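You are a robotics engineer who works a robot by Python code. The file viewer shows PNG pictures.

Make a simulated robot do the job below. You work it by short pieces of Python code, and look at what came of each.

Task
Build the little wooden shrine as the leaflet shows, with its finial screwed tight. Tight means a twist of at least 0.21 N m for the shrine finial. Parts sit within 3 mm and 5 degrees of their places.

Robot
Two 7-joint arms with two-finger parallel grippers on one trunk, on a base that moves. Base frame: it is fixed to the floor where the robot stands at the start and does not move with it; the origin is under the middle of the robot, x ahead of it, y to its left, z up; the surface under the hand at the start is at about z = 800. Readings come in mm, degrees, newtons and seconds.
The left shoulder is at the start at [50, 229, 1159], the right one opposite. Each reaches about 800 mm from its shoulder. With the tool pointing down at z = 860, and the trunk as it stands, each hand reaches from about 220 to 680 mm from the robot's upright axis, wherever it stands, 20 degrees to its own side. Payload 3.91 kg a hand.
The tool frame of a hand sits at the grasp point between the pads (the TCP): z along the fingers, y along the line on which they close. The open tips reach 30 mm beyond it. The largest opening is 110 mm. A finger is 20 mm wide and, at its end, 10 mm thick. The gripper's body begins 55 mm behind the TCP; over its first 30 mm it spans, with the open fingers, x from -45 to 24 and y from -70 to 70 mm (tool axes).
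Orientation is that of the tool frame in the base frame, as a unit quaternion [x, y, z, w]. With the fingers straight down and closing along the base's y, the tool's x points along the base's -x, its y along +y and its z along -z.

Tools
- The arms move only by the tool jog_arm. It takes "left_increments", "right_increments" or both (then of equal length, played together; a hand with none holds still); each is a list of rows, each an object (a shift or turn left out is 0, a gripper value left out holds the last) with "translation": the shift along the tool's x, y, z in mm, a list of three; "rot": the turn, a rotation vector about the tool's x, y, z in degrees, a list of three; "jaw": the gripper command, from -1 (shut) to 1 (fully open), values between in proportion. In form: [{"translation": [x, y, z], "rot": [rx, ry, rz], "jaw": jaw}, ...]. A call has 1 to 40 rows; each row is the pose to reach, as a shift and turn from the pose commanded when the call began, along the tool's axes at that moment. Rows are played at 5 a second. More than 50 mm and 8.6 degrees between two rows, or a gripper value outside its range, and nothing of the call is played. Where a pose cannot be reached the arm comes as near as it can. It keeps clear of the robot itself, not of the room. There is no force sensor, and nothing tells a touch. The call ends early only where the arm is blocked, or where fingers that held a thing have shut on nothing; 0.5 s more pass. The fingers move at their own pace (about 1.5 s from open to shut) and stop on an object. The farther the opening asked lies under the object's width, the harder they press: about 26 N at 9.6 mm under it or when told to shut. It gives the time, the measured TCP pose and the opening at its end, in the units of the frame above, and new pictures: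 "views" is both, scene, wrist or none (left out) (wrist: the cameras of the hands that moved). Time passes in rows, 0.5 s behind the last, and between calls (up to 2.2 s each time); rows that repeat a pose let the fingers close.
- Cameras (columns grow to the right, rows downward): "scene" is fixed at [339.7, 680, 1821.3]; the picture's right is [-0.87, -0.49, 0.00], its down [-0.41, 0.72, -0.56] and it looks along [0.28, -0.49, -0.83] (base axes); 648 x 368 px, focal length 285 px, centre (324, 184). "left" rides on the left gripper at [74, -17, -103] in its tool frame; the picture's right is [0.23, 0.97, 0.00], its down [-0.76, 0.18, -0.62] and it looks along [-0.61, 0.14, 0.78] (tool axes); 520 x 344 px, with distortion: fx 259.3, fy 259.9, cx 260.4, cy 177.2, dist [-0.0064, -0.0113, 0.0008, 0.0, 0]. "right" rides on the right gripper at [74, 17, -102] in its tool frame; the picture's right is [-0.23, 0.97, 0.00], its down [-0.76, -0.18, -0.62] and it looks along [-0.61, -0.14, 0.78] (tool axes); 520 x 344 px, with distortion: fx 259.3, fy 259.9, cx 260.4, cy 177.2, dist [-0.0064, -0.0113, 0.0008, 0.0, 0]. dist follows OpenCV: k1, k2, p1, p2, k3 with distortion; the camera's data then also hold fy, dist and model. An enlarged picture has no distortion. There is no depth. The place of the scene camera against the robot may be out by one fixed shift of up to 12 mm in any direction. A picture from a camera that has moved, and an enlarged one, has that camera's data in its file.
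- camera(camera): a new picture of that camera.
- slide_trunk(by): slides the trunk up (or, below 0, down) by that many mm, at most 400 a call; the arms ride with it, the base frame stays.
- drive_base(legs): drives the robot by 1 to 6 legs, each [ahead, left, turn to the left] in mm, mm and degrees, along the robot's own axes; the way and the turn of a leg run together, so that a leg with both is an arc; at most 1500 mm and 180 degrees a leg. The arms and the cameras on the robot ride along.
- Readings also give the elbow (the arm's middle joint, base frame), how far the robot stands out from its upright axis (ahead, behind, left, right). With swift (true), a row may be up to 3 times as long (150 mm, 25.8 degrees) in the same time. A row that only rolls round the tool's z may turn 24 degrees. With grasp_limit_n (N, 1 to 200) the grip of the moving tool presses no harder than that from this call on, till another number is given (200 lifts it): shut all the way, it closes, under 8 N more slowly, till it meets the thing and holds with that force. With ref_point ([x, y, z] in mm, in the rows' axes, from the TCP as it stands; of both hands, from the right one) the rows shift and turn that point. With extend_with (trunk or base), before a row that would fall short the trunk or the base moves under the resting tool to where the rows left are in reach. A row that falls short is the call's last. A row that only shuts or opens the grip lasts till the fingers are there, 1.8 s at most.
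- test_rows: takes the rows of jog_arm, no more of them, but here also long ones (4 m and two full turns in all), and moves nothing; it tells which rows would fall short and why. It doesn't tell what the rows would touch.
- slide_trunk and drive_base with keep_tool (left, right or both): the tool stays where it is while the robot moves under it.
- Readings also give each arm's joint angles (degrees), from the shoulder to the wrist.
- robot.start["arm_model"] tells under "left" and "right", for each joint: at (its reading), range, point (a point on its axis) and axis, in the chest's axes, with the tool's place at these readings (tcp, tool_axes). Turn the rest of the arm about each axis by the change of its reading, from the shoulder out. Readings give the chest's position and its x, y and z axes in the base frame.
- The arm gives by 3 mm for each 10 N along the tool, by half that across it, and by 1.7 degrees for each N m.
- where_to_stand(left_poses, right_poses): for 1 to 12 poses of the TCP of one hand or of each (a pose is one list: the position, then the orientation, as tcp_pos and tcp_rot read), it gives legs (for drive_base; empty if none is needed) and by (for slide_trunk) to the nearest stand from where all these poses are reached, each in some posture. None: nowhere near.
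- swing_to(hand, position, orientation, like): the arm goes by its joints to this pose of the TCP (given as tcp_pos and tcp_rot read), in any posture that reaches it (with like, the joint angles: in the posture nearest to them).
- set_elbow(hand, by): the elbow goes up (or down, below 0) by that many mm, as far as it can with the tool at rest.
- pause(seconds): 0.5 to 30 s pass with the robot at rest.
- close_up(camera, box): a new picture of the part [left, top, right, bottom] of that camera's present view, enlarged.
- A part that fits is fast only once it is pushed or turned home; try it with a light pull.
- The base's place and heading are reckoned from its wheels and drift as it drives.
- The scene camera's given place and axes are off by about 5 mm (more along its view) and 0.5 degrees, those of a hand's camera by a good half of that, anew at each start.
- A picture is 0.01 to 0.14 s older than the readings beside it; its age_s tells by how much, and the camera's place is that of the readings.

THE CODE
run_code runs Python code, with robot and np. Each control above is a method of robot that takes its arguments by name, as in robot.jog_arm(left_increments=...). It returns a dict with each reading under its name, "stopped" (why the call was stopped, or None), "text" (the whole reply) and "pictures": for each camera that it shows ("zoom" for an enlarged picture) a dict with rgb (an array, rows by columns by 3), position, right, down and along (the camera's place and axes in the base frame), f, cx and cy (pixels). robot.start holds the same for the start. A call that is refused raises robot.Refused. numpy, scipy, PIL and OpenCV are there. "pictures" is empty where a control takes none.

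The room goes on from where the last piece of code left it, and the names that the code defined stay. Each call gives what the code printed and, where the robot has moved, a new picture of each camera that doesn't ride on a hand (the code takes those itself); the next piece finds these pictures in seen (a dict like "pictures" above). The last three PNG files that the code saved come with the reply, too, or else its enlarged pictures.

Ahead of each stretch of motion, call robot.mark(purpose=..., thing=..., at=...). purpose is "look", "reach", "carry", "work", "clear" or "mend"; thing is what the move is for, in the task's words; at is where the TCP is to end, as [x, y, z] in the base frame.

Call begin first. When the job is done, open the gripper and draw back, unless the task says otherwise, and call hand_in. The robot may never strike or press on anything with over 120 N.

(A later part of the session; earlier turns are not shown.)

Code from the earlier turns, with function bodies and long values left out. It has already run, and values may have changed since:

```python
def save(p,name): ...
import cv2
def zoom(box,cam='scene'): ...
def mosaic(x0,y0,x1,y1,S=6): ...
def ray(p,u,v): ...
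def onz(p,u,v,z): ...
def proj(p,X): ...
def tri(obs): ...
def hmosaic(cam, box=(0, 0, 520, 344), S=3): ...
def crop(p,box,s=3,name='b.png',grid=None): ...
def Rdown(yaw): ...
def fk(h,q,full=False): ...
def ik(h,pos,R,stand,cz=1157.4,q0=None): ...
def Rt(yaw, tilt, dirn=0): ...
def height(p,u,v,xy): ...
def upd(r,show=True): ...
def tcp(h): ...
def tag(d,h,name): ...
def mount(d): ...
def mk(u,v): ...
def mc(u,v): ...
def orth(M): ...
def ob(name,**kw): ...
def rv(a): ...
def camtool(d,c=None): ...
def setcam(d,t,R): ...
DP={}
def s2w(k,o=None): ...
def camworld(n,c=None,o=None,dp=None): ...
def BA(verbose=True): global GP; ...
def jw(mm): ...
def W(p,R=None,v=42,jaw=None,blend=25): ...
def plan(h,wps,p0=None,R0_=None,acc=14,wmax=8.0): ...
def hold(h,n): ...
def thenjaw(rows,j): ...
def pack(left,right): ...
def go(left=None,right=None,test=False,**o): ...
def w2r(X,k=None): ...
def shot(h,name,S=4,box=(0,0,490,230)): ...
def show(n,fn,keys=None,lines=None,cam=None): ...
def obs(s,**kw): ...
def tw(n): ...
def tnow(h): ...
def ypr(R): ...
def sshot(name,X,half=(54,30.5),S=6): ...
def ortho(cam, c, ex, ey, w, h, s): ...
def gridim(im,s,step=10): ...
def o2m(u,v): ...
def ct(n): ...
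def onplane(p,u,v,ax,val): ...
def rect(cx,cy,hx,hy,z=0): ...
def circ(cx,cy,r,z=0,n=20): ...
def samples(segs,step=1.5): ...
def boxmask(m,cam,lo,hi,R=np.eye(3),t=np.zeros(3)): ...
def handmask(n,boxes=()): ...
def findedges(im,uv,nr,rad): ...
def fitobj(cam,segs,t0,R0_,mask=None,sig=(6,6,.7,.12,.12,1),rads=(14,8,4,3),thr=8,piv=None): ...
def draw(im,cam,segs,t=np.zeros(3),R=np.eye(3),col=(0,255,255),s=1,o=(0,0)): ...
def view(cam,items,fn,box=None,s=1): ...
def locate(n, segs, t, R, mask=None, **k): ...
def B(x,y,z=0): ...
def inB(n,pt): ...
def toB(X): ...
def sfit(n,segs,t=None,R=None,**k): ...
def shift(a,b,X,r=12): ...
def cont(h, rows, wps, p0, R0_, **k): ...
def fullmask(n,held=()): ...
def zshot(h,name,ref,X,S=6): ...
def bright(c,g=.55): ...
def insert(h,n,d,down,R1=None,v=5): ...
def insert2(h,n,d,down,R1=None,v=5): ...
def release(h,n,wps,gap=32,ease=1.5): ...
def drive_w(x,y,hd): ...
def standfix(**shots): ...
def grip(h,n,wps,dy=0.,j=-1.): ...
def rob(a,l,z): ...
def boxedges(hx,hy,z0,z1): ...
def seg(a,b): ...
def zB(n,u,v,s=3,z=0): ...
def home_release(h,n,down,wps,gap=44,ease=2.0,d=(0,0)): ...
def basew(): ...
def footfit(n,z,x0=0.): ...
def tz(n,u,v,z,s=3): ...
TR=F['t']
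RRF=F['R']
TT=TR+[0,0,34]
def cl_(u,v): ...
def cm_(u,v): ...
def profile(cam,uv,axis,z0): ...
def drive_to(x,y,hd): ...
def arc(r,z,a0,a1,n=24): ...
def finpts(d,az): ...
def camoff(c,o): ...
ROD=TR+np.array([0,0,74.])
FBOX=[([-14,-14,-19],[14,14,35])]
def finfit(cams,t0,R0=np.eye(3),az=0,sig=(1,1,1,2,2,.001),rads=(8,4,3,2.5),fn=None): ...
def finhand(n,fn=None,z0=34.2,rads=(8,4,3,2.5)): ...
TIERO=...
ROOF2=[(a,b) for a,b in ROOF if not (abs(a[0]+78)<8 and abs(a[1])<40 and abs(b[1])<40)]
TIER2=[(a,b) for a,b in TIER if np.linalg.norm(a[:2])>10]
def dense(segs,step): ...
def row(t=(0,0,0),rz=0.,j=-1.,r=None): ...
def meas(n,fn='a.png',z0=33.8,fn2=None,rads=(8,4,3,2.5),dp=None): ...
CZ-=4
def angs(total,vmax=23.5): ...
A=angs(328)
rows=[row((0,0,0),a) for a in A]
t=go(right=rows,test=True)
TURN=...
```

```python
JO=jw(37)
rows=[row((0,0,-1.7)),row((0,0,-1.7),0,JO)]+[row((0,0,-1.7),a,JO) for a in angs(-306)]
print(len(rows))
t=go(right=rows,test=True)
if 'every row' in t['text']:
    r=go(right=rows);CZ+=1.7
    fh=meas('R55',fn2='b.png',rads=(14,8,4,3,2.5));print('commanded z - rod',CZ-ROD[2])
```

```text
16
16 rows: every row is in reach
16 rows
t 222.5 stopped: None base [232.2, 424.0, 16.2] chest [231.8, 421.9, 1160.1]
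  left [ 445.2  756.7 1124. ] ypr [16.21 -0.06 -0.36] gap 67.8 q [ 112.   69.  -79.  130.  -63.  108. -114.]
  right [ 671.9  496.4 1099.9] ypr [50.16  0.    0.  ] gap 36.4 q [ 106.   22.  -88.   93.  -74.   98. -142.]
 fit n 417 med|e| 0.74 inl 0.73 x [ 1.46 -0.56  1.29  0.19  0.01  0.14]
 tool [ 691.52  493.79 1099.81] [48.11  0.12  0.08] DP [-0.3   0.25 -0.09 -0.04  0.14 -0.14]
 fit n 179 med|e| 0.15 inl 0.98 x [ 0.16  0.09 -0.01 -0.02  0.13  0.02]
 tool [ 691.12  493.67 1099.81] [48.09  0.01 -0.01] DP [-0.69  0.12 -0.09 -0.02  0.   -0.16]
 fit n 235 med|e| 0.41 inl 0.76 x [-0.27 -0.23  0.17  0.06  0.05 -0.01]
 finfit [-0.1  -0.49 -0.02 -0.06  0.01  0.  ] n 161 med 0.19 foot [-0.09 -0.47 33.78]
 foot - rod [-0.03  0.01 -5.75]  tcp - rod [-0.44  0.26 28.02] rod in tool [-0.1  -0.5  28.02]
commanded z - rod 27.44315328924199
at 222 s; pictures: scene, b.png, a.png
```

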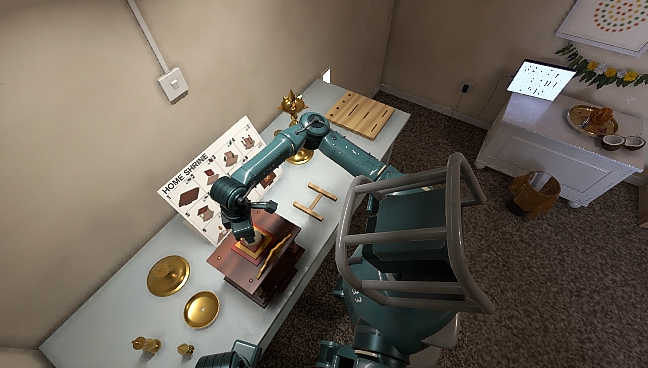

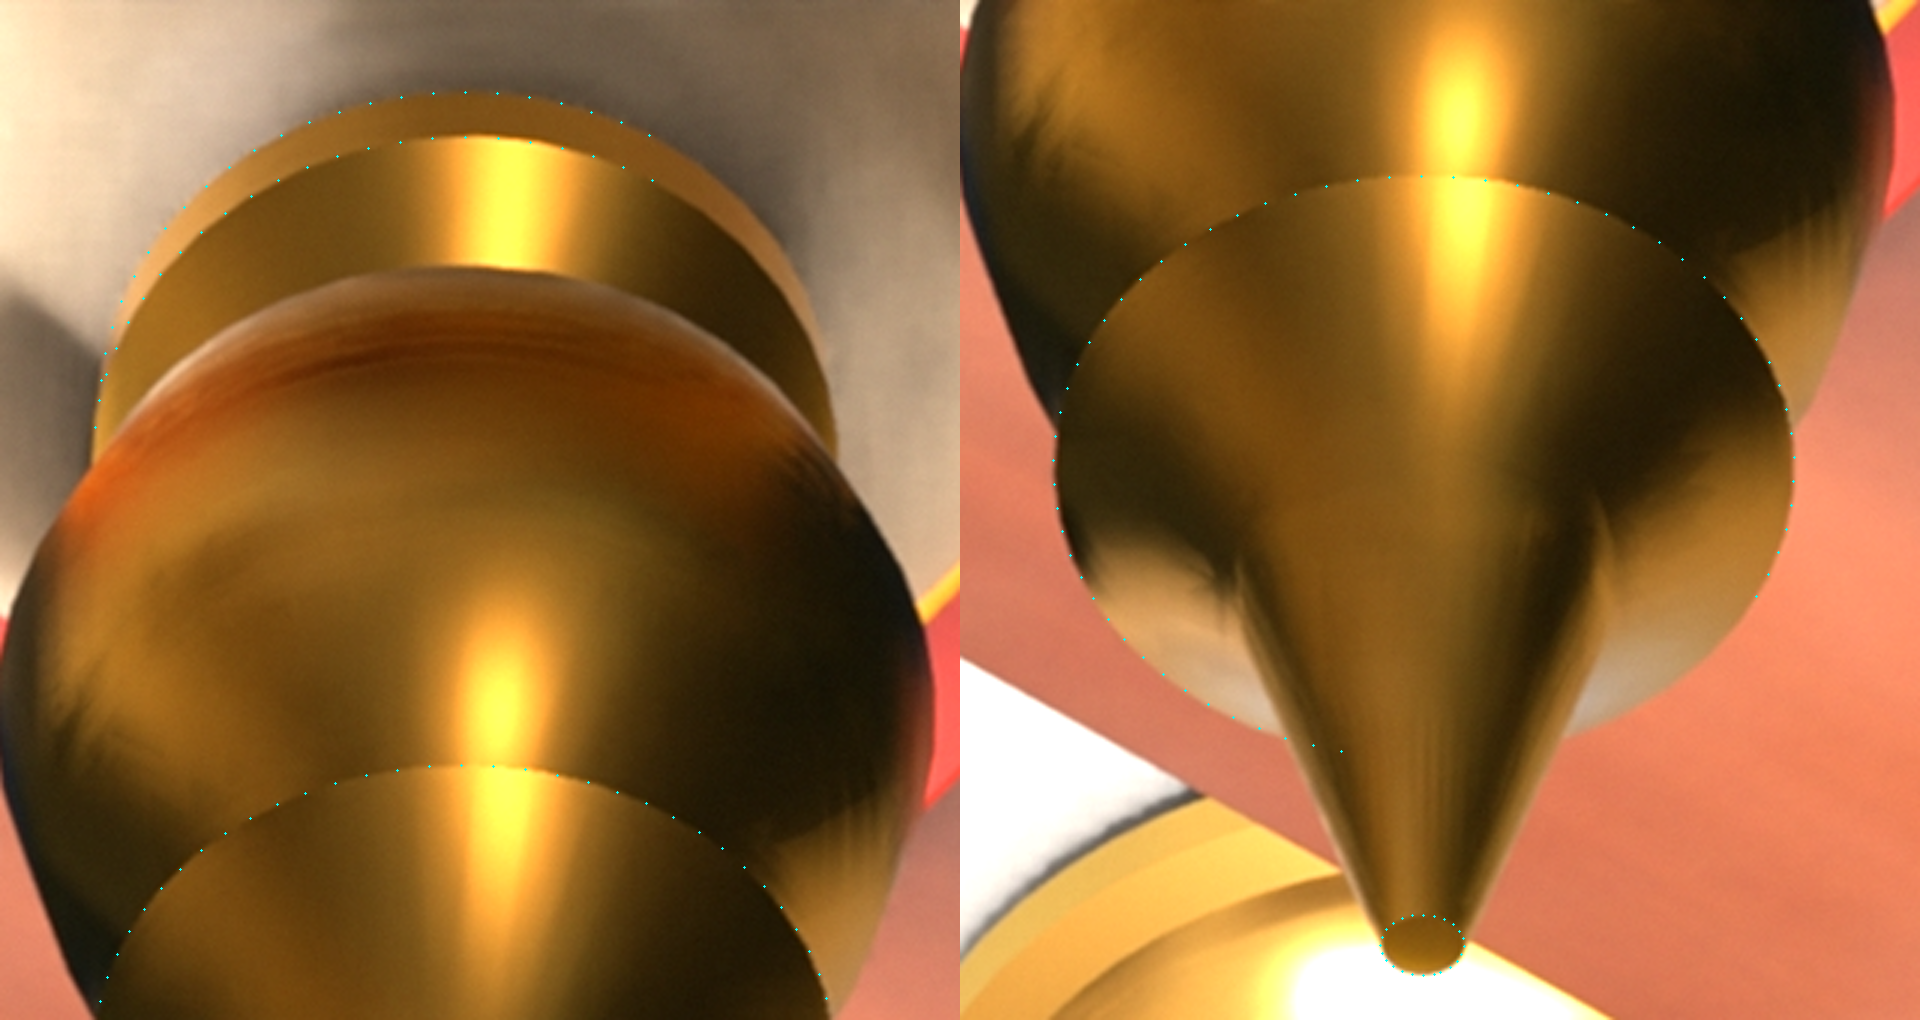

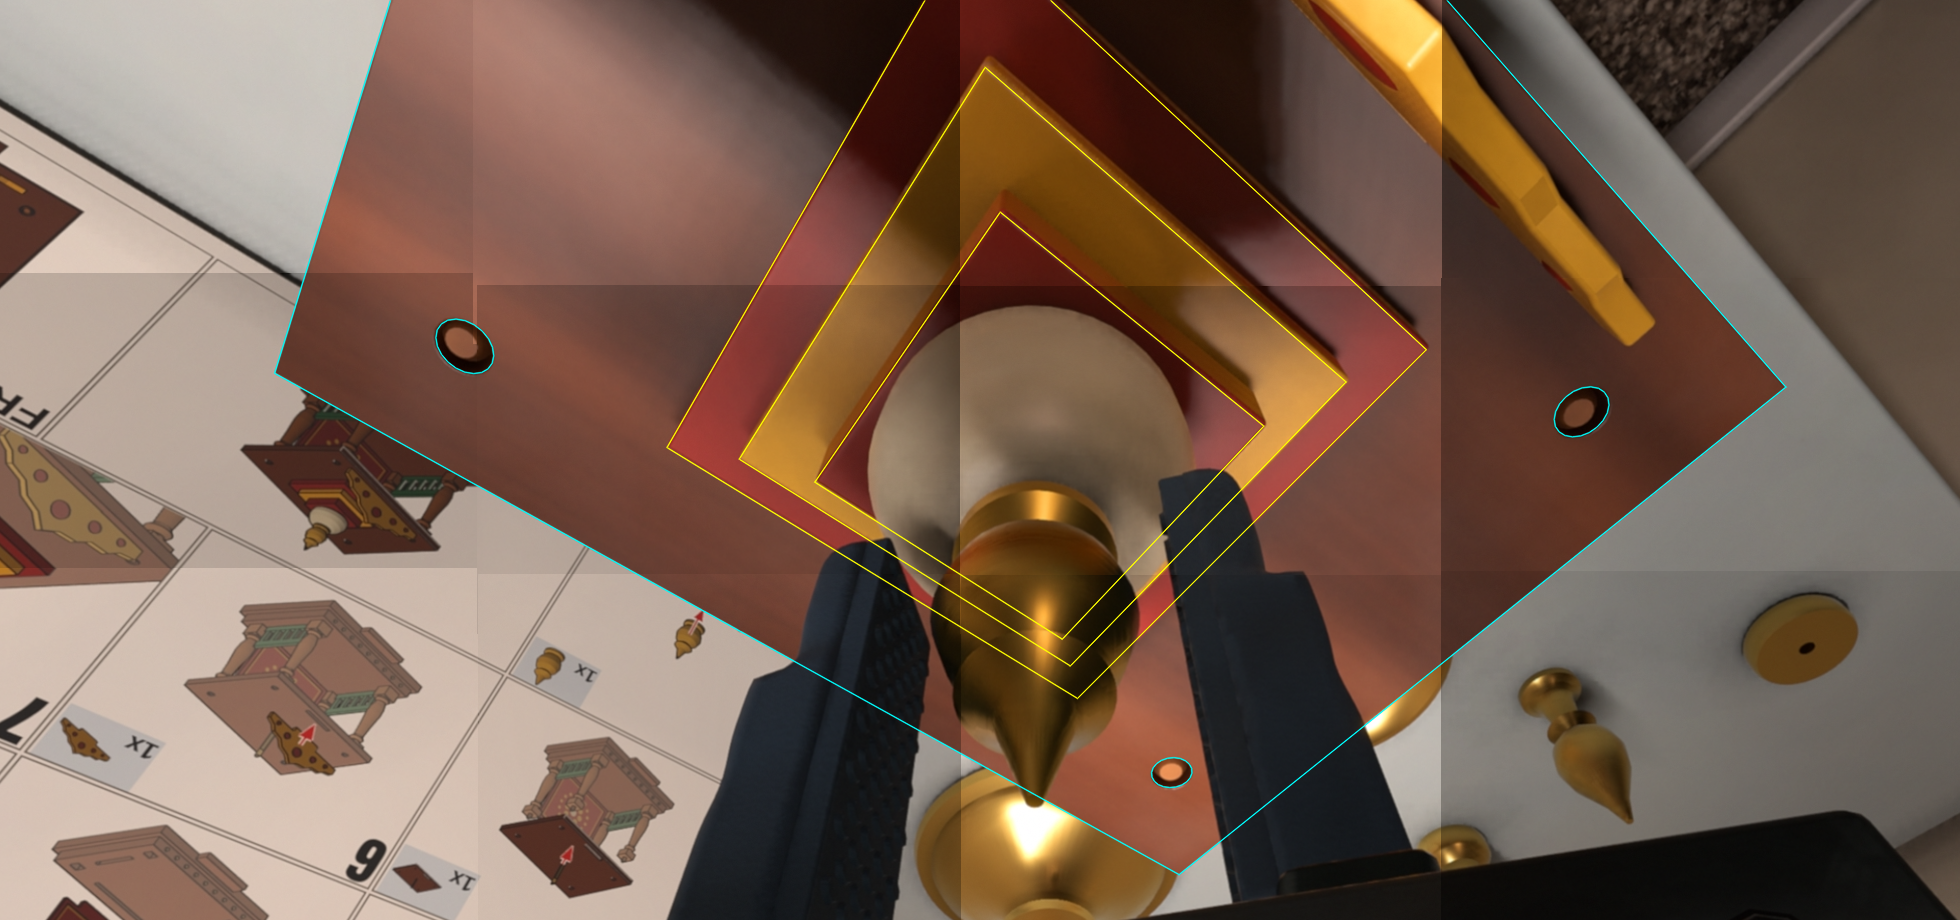

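```python
def stroke(a0,T,z0,xy=(0,0),press=.5):
    A=angs(T);return [row((xy[0],xy[1],z0+1.25*a/360+press*min(1,a/40)),a0+a) for a in A]
rows=[row((0,0,0),0,-1)]+stroke(0,294,0,(-.05,-.3))
try:
    r=go(right=rows);CZ-=rows[-1]['translation'][2];TURN+=294
    fh=meas('R56',fn2='b.png');print('commanded z - rod',CZ-ROD[2],TURN)
except robot.Refused as e: print('refused',e)
```

```text
15 rows
t 226.2 stopped: None base [232.2, 423.9, 16.2] chest [231.8, 421.9, 1160.0]
  left [ 445.2  756.8 1124.1] ypr [16.21 -0.06 -0.36] gap 67.8 q [ 112.   69.  -79.  130.  -63.  108. -114.]
  right [ 671.   495.9 1098.4] ypr [115.99   0.51  -0.05] gap 26.6 q [ 135.   14. -125.   93.  -46.   73.  138.]
 fit n 357 med|e| 0.67 inl 0.8 x [ 0.22 -0.82  1.22 -0.01 -0.06  0.05]
 tool [ 691.95  493.23 1098.38] [114.03   0.27   0.07] DP [ 1.05  0.19 -0.02  0.16  0.21 -0.05]
 fit n 108 med|e| 0.11 inl 0.92 x [ 0.26  0.09 -0.54  0.03  0.01 -0.02]
 tool [ 691.67  493.19 1098.91] [114.06   0.3    0.07] DP [ 0.77  0.15  0.51  0.13  0.2  -0.03]
 fit n 245 med|e| 0.45 inl 0.93 x [-0.28 -0.08  0.73  0.05  0.04  0.12]
 finfit [ 0.04 -0.03 -0.07 -0.04 -0.42  0.  ] n 162 med 0.19 foot [-0.08 -0.02 33.73]
 foot - rod [ 0.13 -0.32 -6.6 ]  tcp - rod [ 0.11 -0.22 27.12] rod in tool [-0.39 -0.02 27.12]
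commanded z - rod 25.922319955908733 622
at 226 s; pictures: scene, b.png, a.png
```

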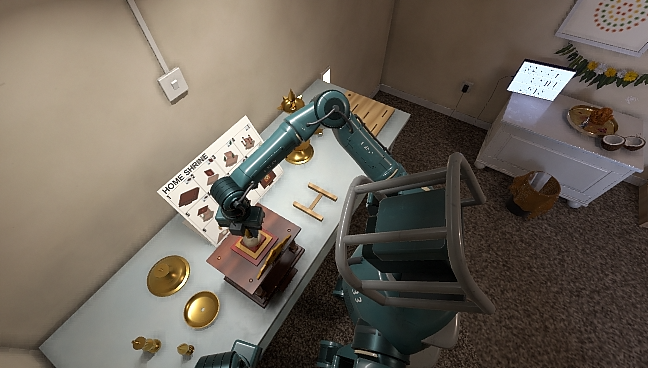

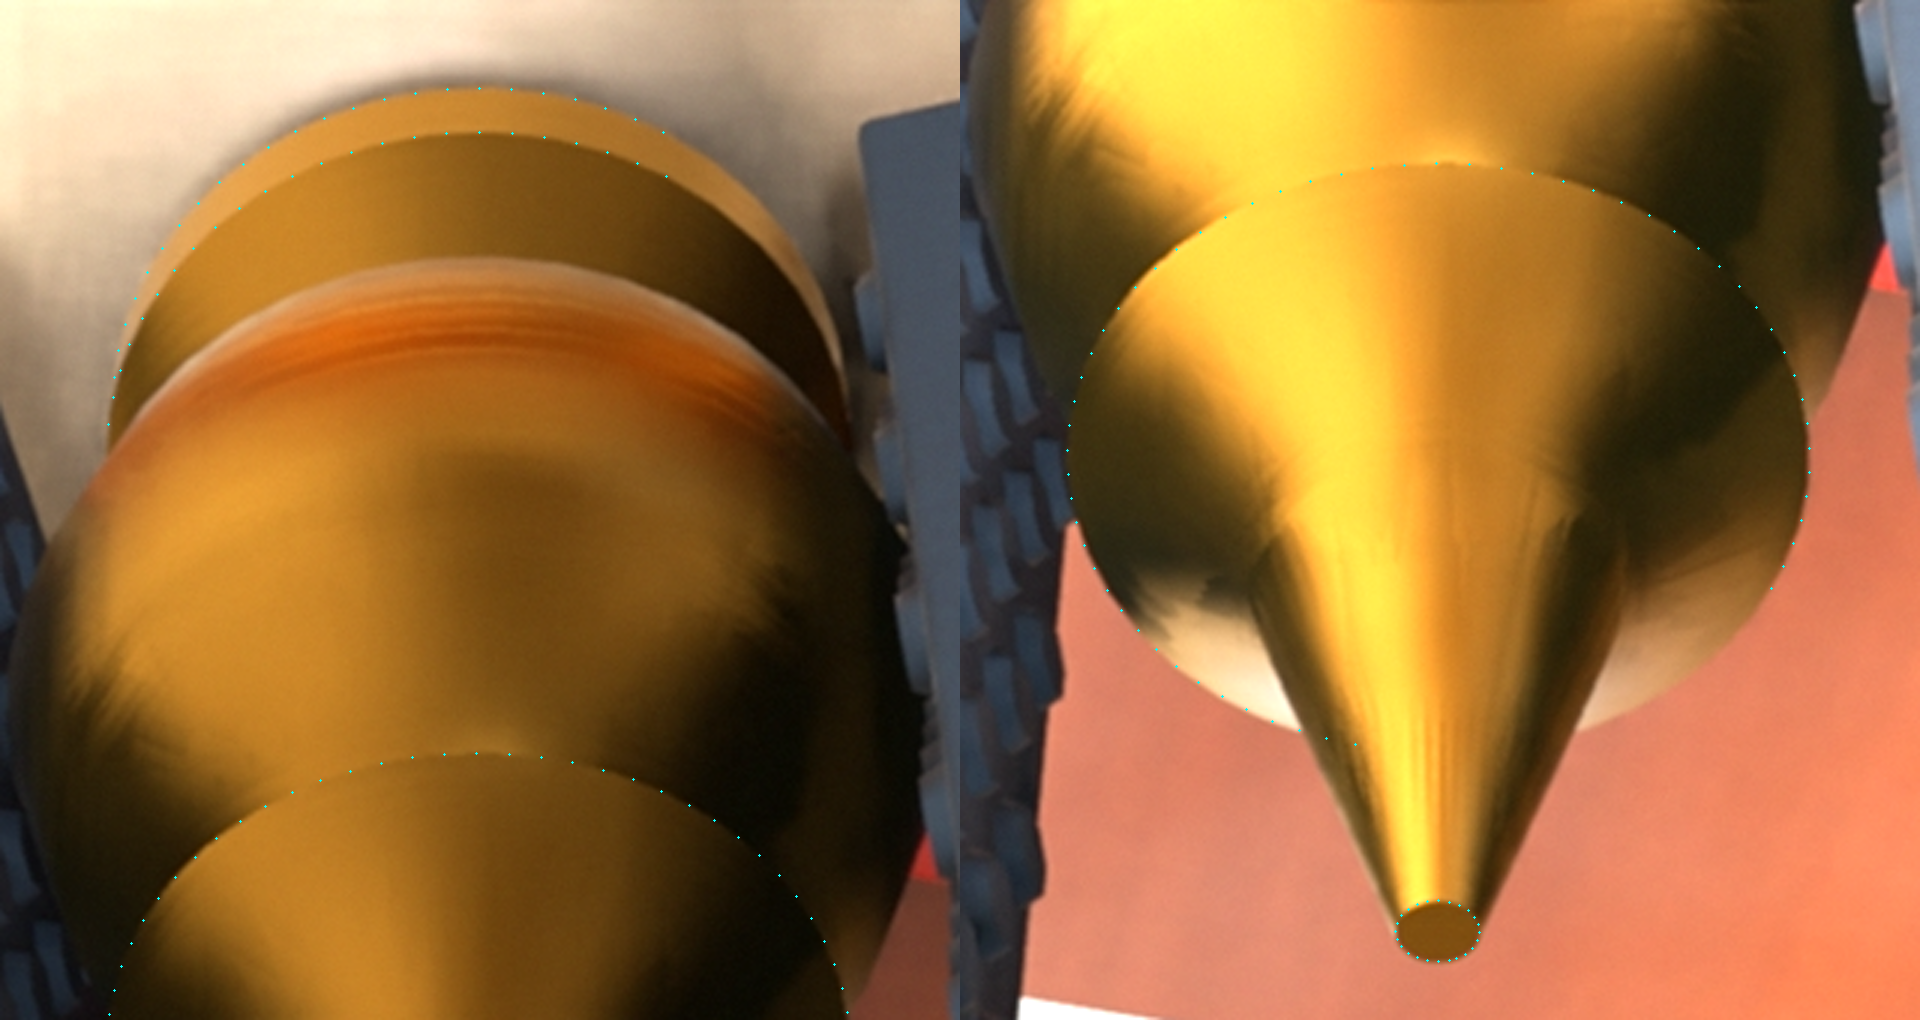

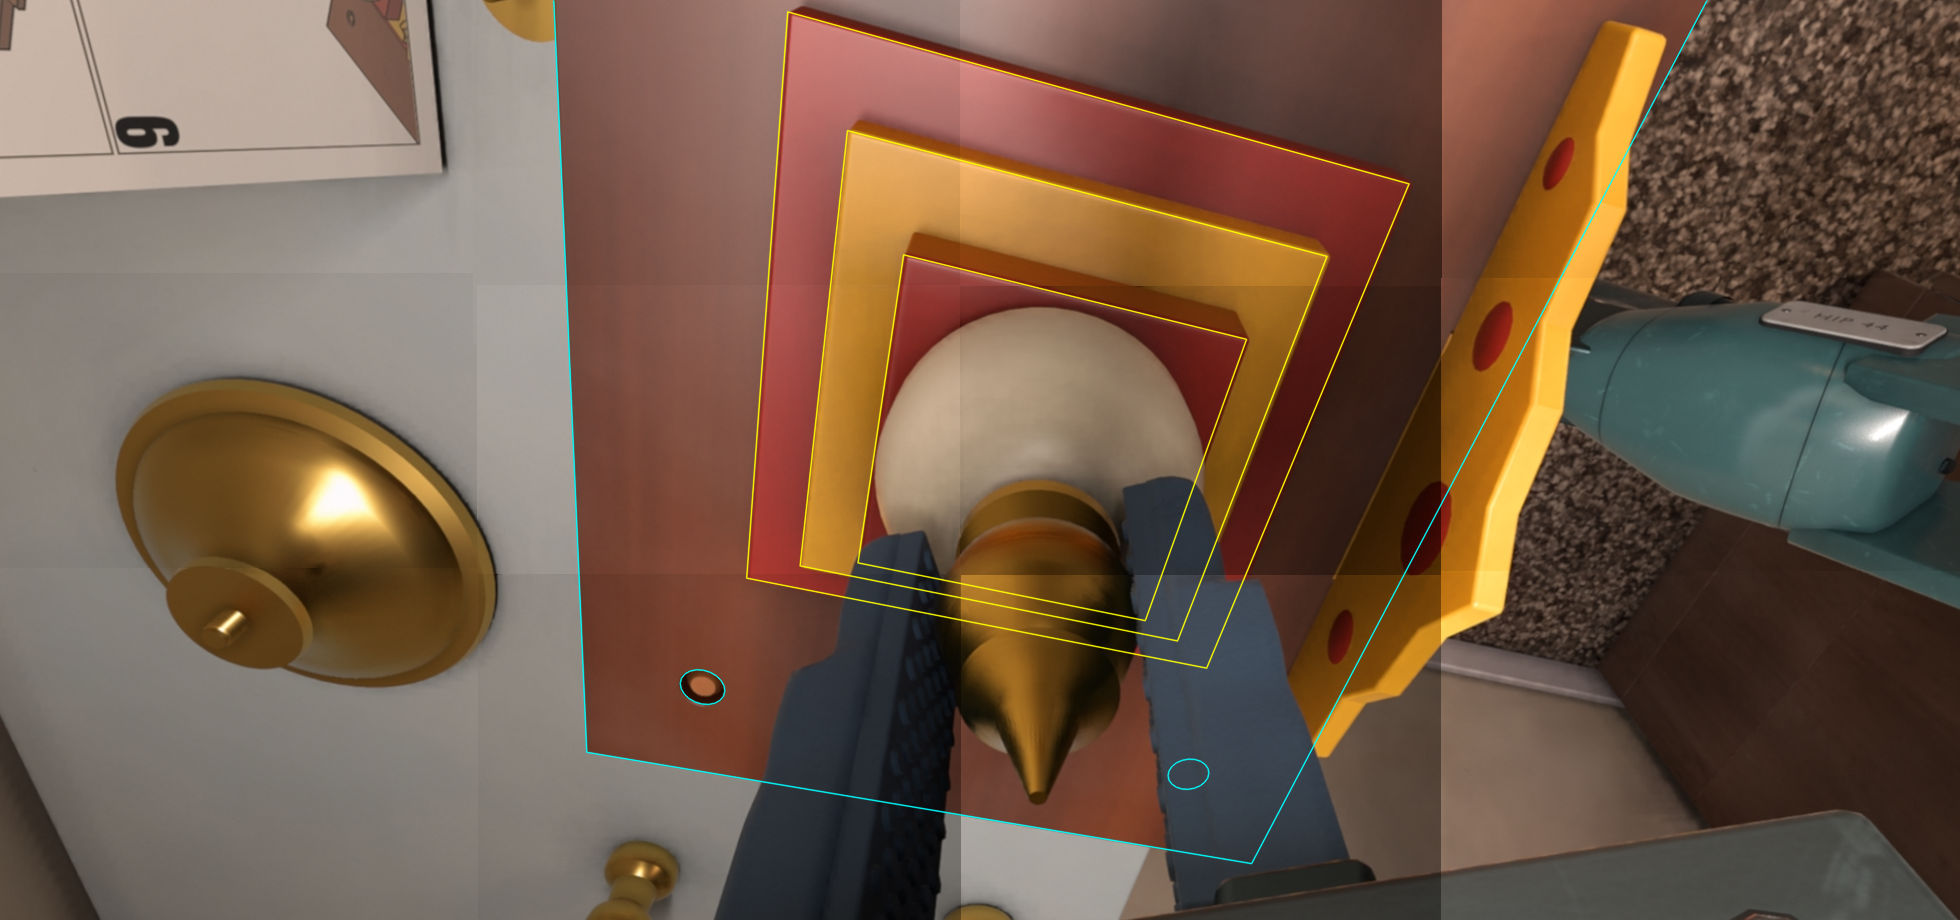

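```python
def cycle(back,fwd):
    rows=[row((0,0,0),0,JO)]+[row((0,0,-.5*min(1,-a/40)),a,JO) for a in angs(-back)]
    return rows+[row((0,0,-.5),-back,-1)]+stroke(-back,fwd,-.5)
rows=cycle(316,338)
t=go(right=rows,test=True)
if 'every row' in t['text']:
    r=go(right=rows);CZ-=rows[-1]['translation'][2];TURN+=338
    fh=meas('R57',fn2='b.png');print('commanded z - rod',CZ-ROD[2],TURN)
```

```text
33 rows: every row is in reach
33 rows
t 234.0 stopped: None base [232.2, 424.0, 16.2] chest [231.6, 422.0, 1159.9]
  left [ 445.1  756.9 1124. ] ypr [16.21 -0.06 -0.36] gap 67.8 q [ 112.   69.  -79.  130.  -63.  108. -114.]
  right [ 671.7  495.3 1098.4] ypr [94.13  0.17 -0.16] gap 26.6 q [ 136.   13. -127.   93.  -44.   71.  158.]
 fit n 356 med|e| 0.55 inl 0.76 x [ 0.82 -1.18  2.12  0.01 -0.04 -0.15]
 tool [ 691.99  493.   1097.48] [92.37  0.01  0.02] DP [ 0.4   0.57 -0.92  0.14  0.19  0.15]
 fit n 111 med|e| 0.22 inl 0.83 x [-0.1  -0.26  0.29 -0.22  0.05 -0.14]
 tool [ 692.01  492.88 1097.19] [92.51 -0.2  -0.04] DP [ 0.43  0.45 -1.21  0.36  0.15  0.29]
 fit n 234 med|e| 0.52 inl 0.84 x [ 0.02  0.11 -0.18  0.09 -0.05  0.17]
 finfit [-0.06 -0.02  0.29 -0.1  -0.23  0.  ] n 160 med 0.21 foot [-0.12  0.01 34.09]
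 foot - rod [ 0.46 -0.28 -8.69]  tcp - rod [ 0.46 -0.53 25.4 ] rod in tool [-0.46  0.45 25.4 ]
commanded z - rod 24.748708844797648 960
at 234 s; pictures: scene, b.png, a.png
```

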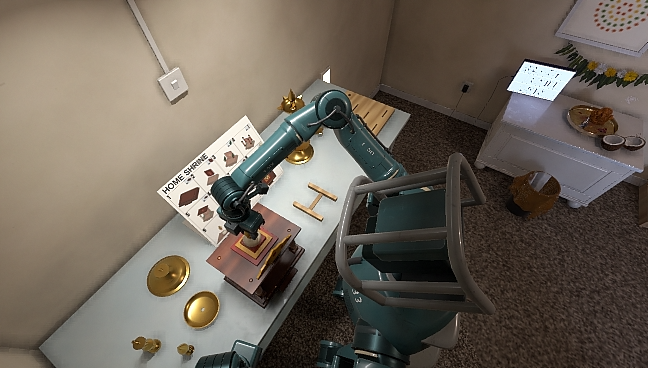

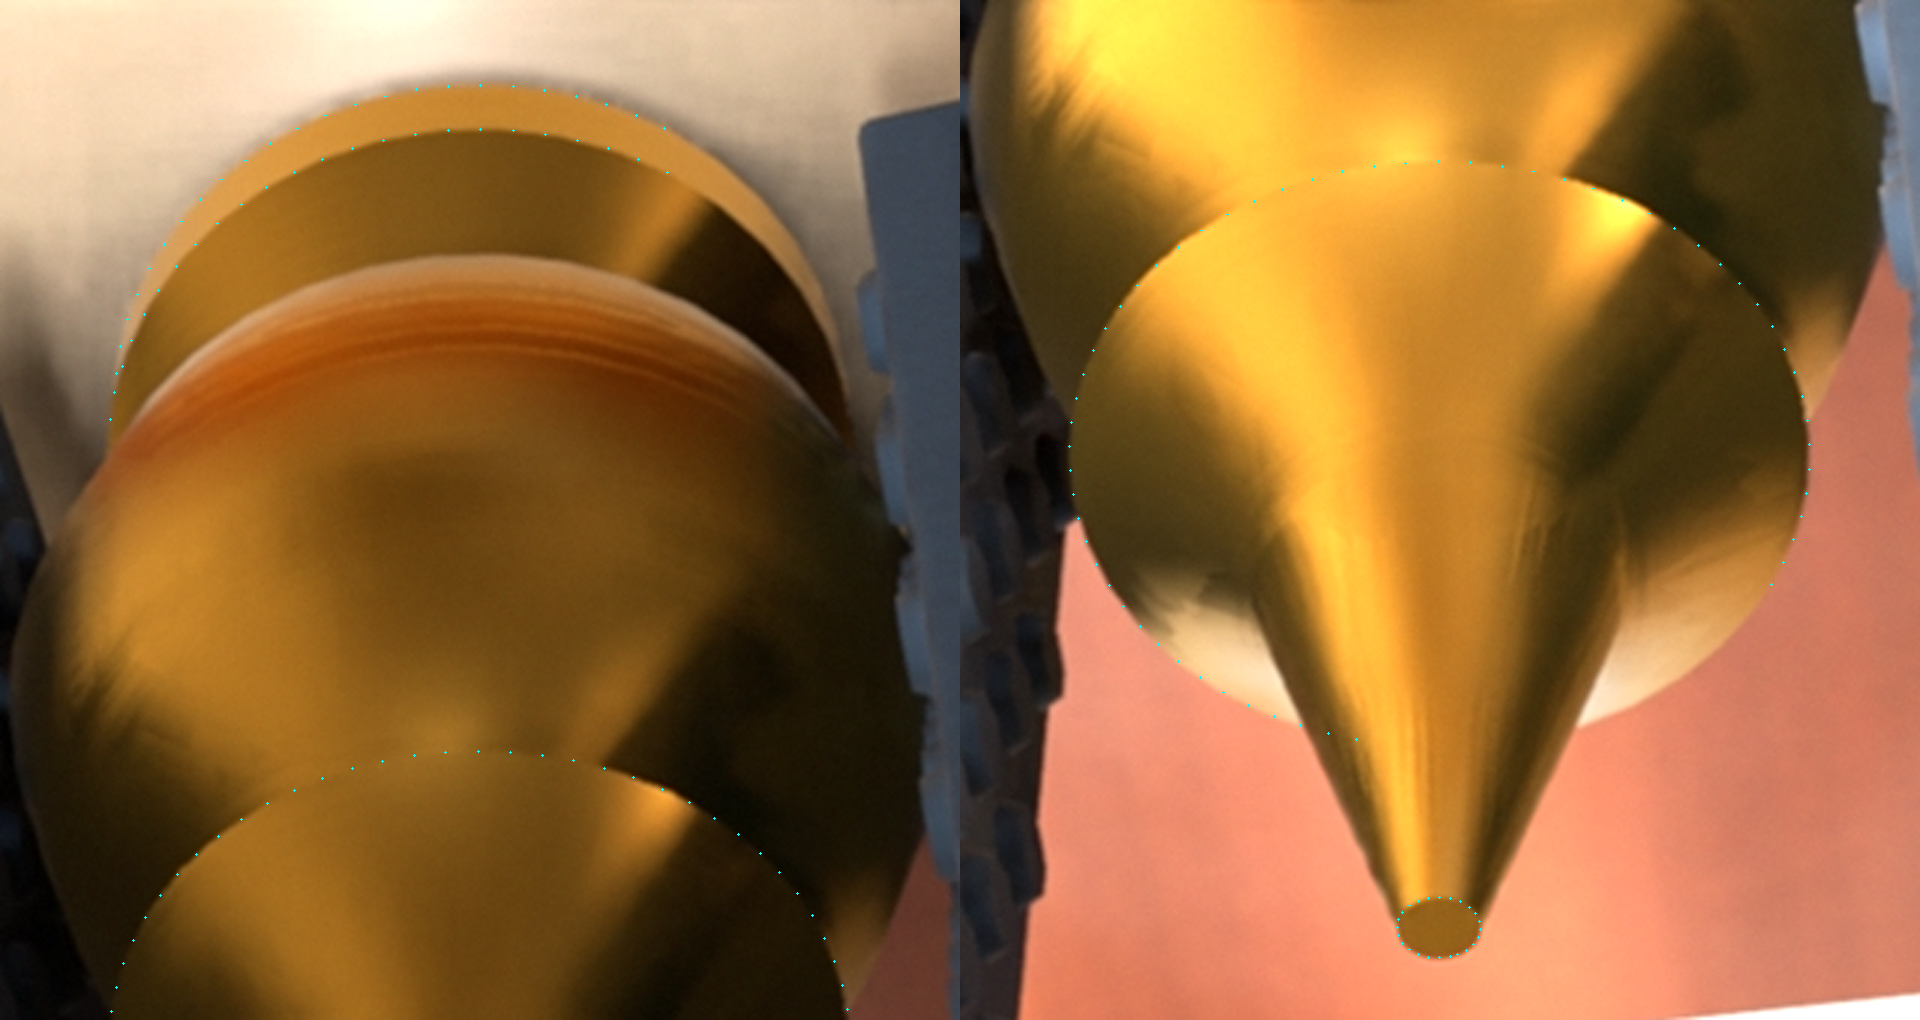

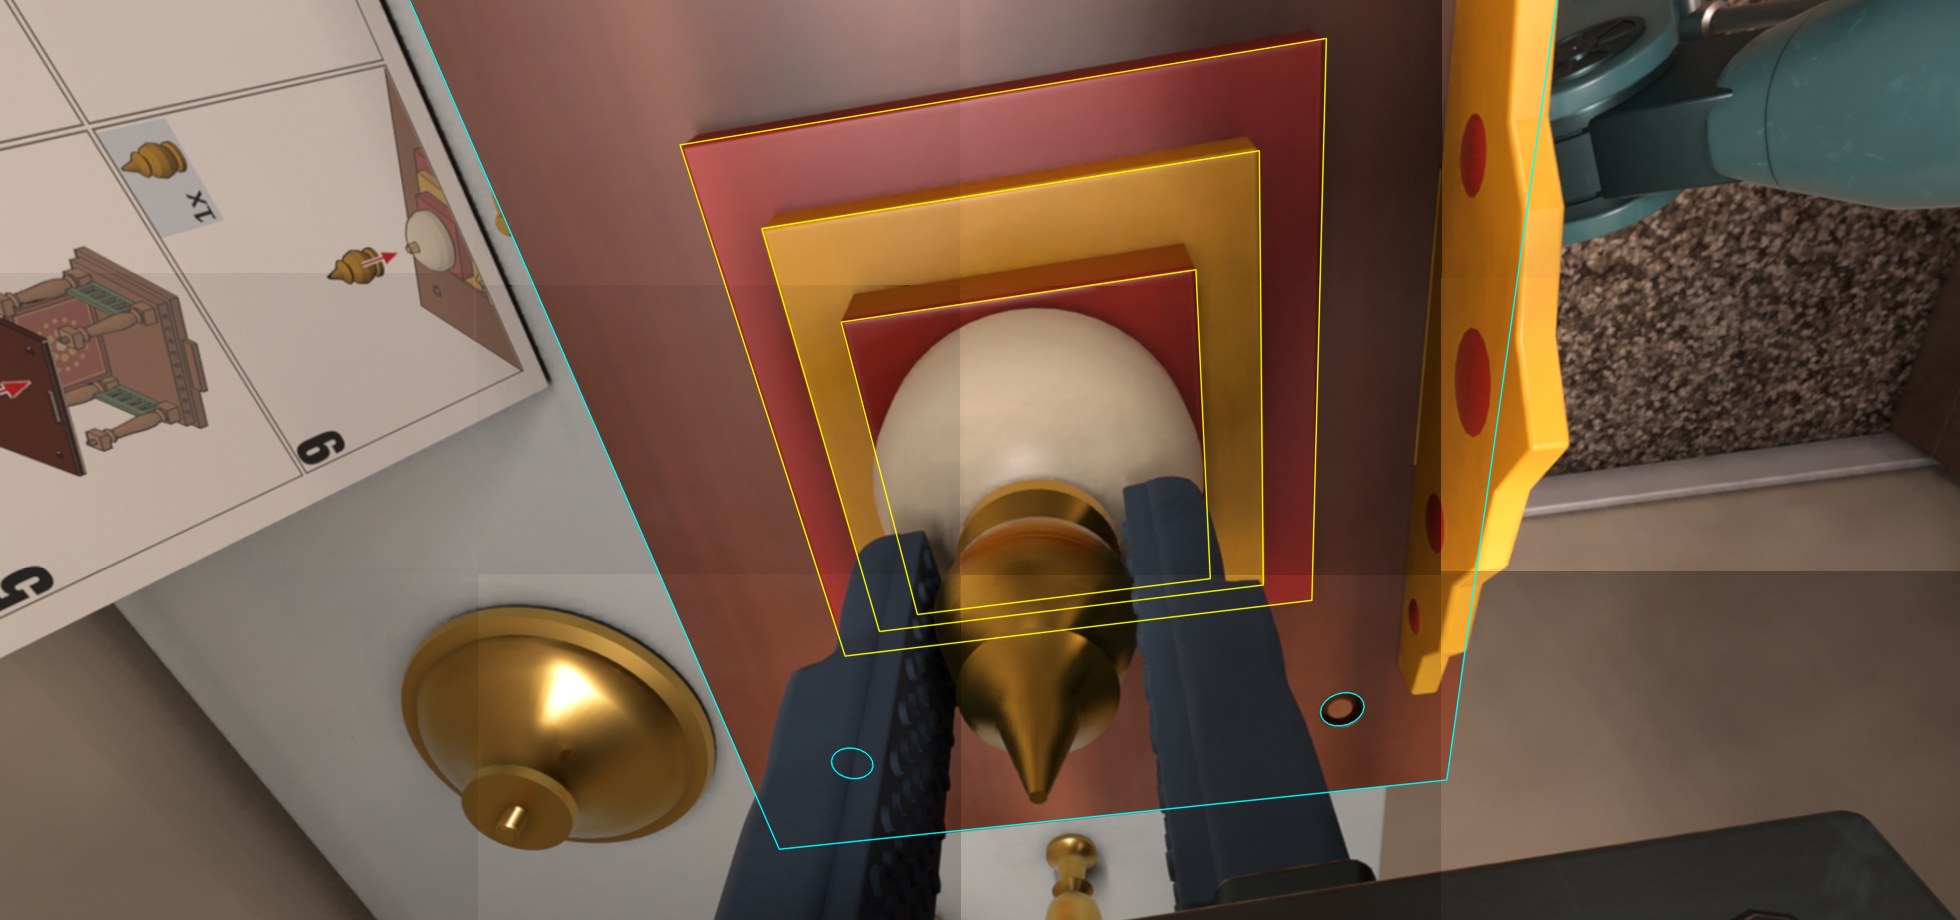

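```python
s=sshot('S57',ROD,half=(54,60))
rows=cycle(338,338)
t=go(right=rows,test=True)
if 'every row' in t['text']:
    r=go(right=rows);CZ-=rows[-1]['translation'][2];TURN+=338
    fh=meas('R58',fn2='b.png');print('commanded z - rod',CZ-ROD[2],TURN)
    s2=sshot('S58',ROD,half=(54,60))
    for c in(s,s2): F=fitobj(c,ROOF2,TR,RRF,None,rads=(5,3,2),sig=(2,2,.1,.05,.05,2))
    view(s2,[(ROOF2,TR,RRF),(TIER2,TT,RRF)],'c.png',s=2)
```

```text
34 rows: every row is in reach
34 rows
t 242.1 stopped: None base [232.2, 424.0, 16.2] chest [230.9, 421.5, 1160.4]
  left [ 445.2  756.6 1124. ] ypr [16.21 -0.06 -0.36] gap 67.8 q [ 112.   70.  -79.  130.  -63.  108. -114.]
  right [ 671.9  494.7 1095.5] ypr [93.97  0.16  0.01] gap 26.6 q [ 135.   14. -126.   93.  -45.   71.  159.]
 fit n 355 med|e| 0.6 inl 0.79 x [ 0.74 -1.4   1.17 -0.   -0.01 -0.19]
 tool [ 692.2   492.59 1095.53] [92.25 -0.    0.15] DP [0.42 0.77 0.03 0.15 0.16 0.19]
 fit n 106 med|e| 0.18 inl 0.89 x [-0.07 -0.16  0.19 -0.21  0.05 -0.12]
 tool [ 692.18  492.39 1095.35] [92.37 -0.21  0.09] DP [ 0.41  0.57 -0.15  0.37  0.11  0.31]
 fit n 233 med|e| 0.57 inl 0.86 x [-0.    0.02 -0.08  0.09 -0.04  0.15]
 finfit [-0.52 -0.03 -0.49 -0.06 -0.13 -0.  ] n 154 med 0.23 foot [-0.56 -0.01 33.31]
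 foot - rod [ 0.55 -0.34 -9.75]  tcp - rod [ 0.62 -1.02 23.55] rod in tool [-0.96  0.54 23.56]
commanded z - rod 23.57509773368656 1298
 fit n 320 med|e| 0.37 inl 0.92 x [ 0.35 -0.09  0.02 -0.01  0.02 -0.04]
 fit n 318 med|e| 0.38 inl 0.92 x [ 0.48 -0.05  0.01 -0.01  0.02 -0.12]
at 242 s; pictures: scene, b.png, a.png, c.png
```

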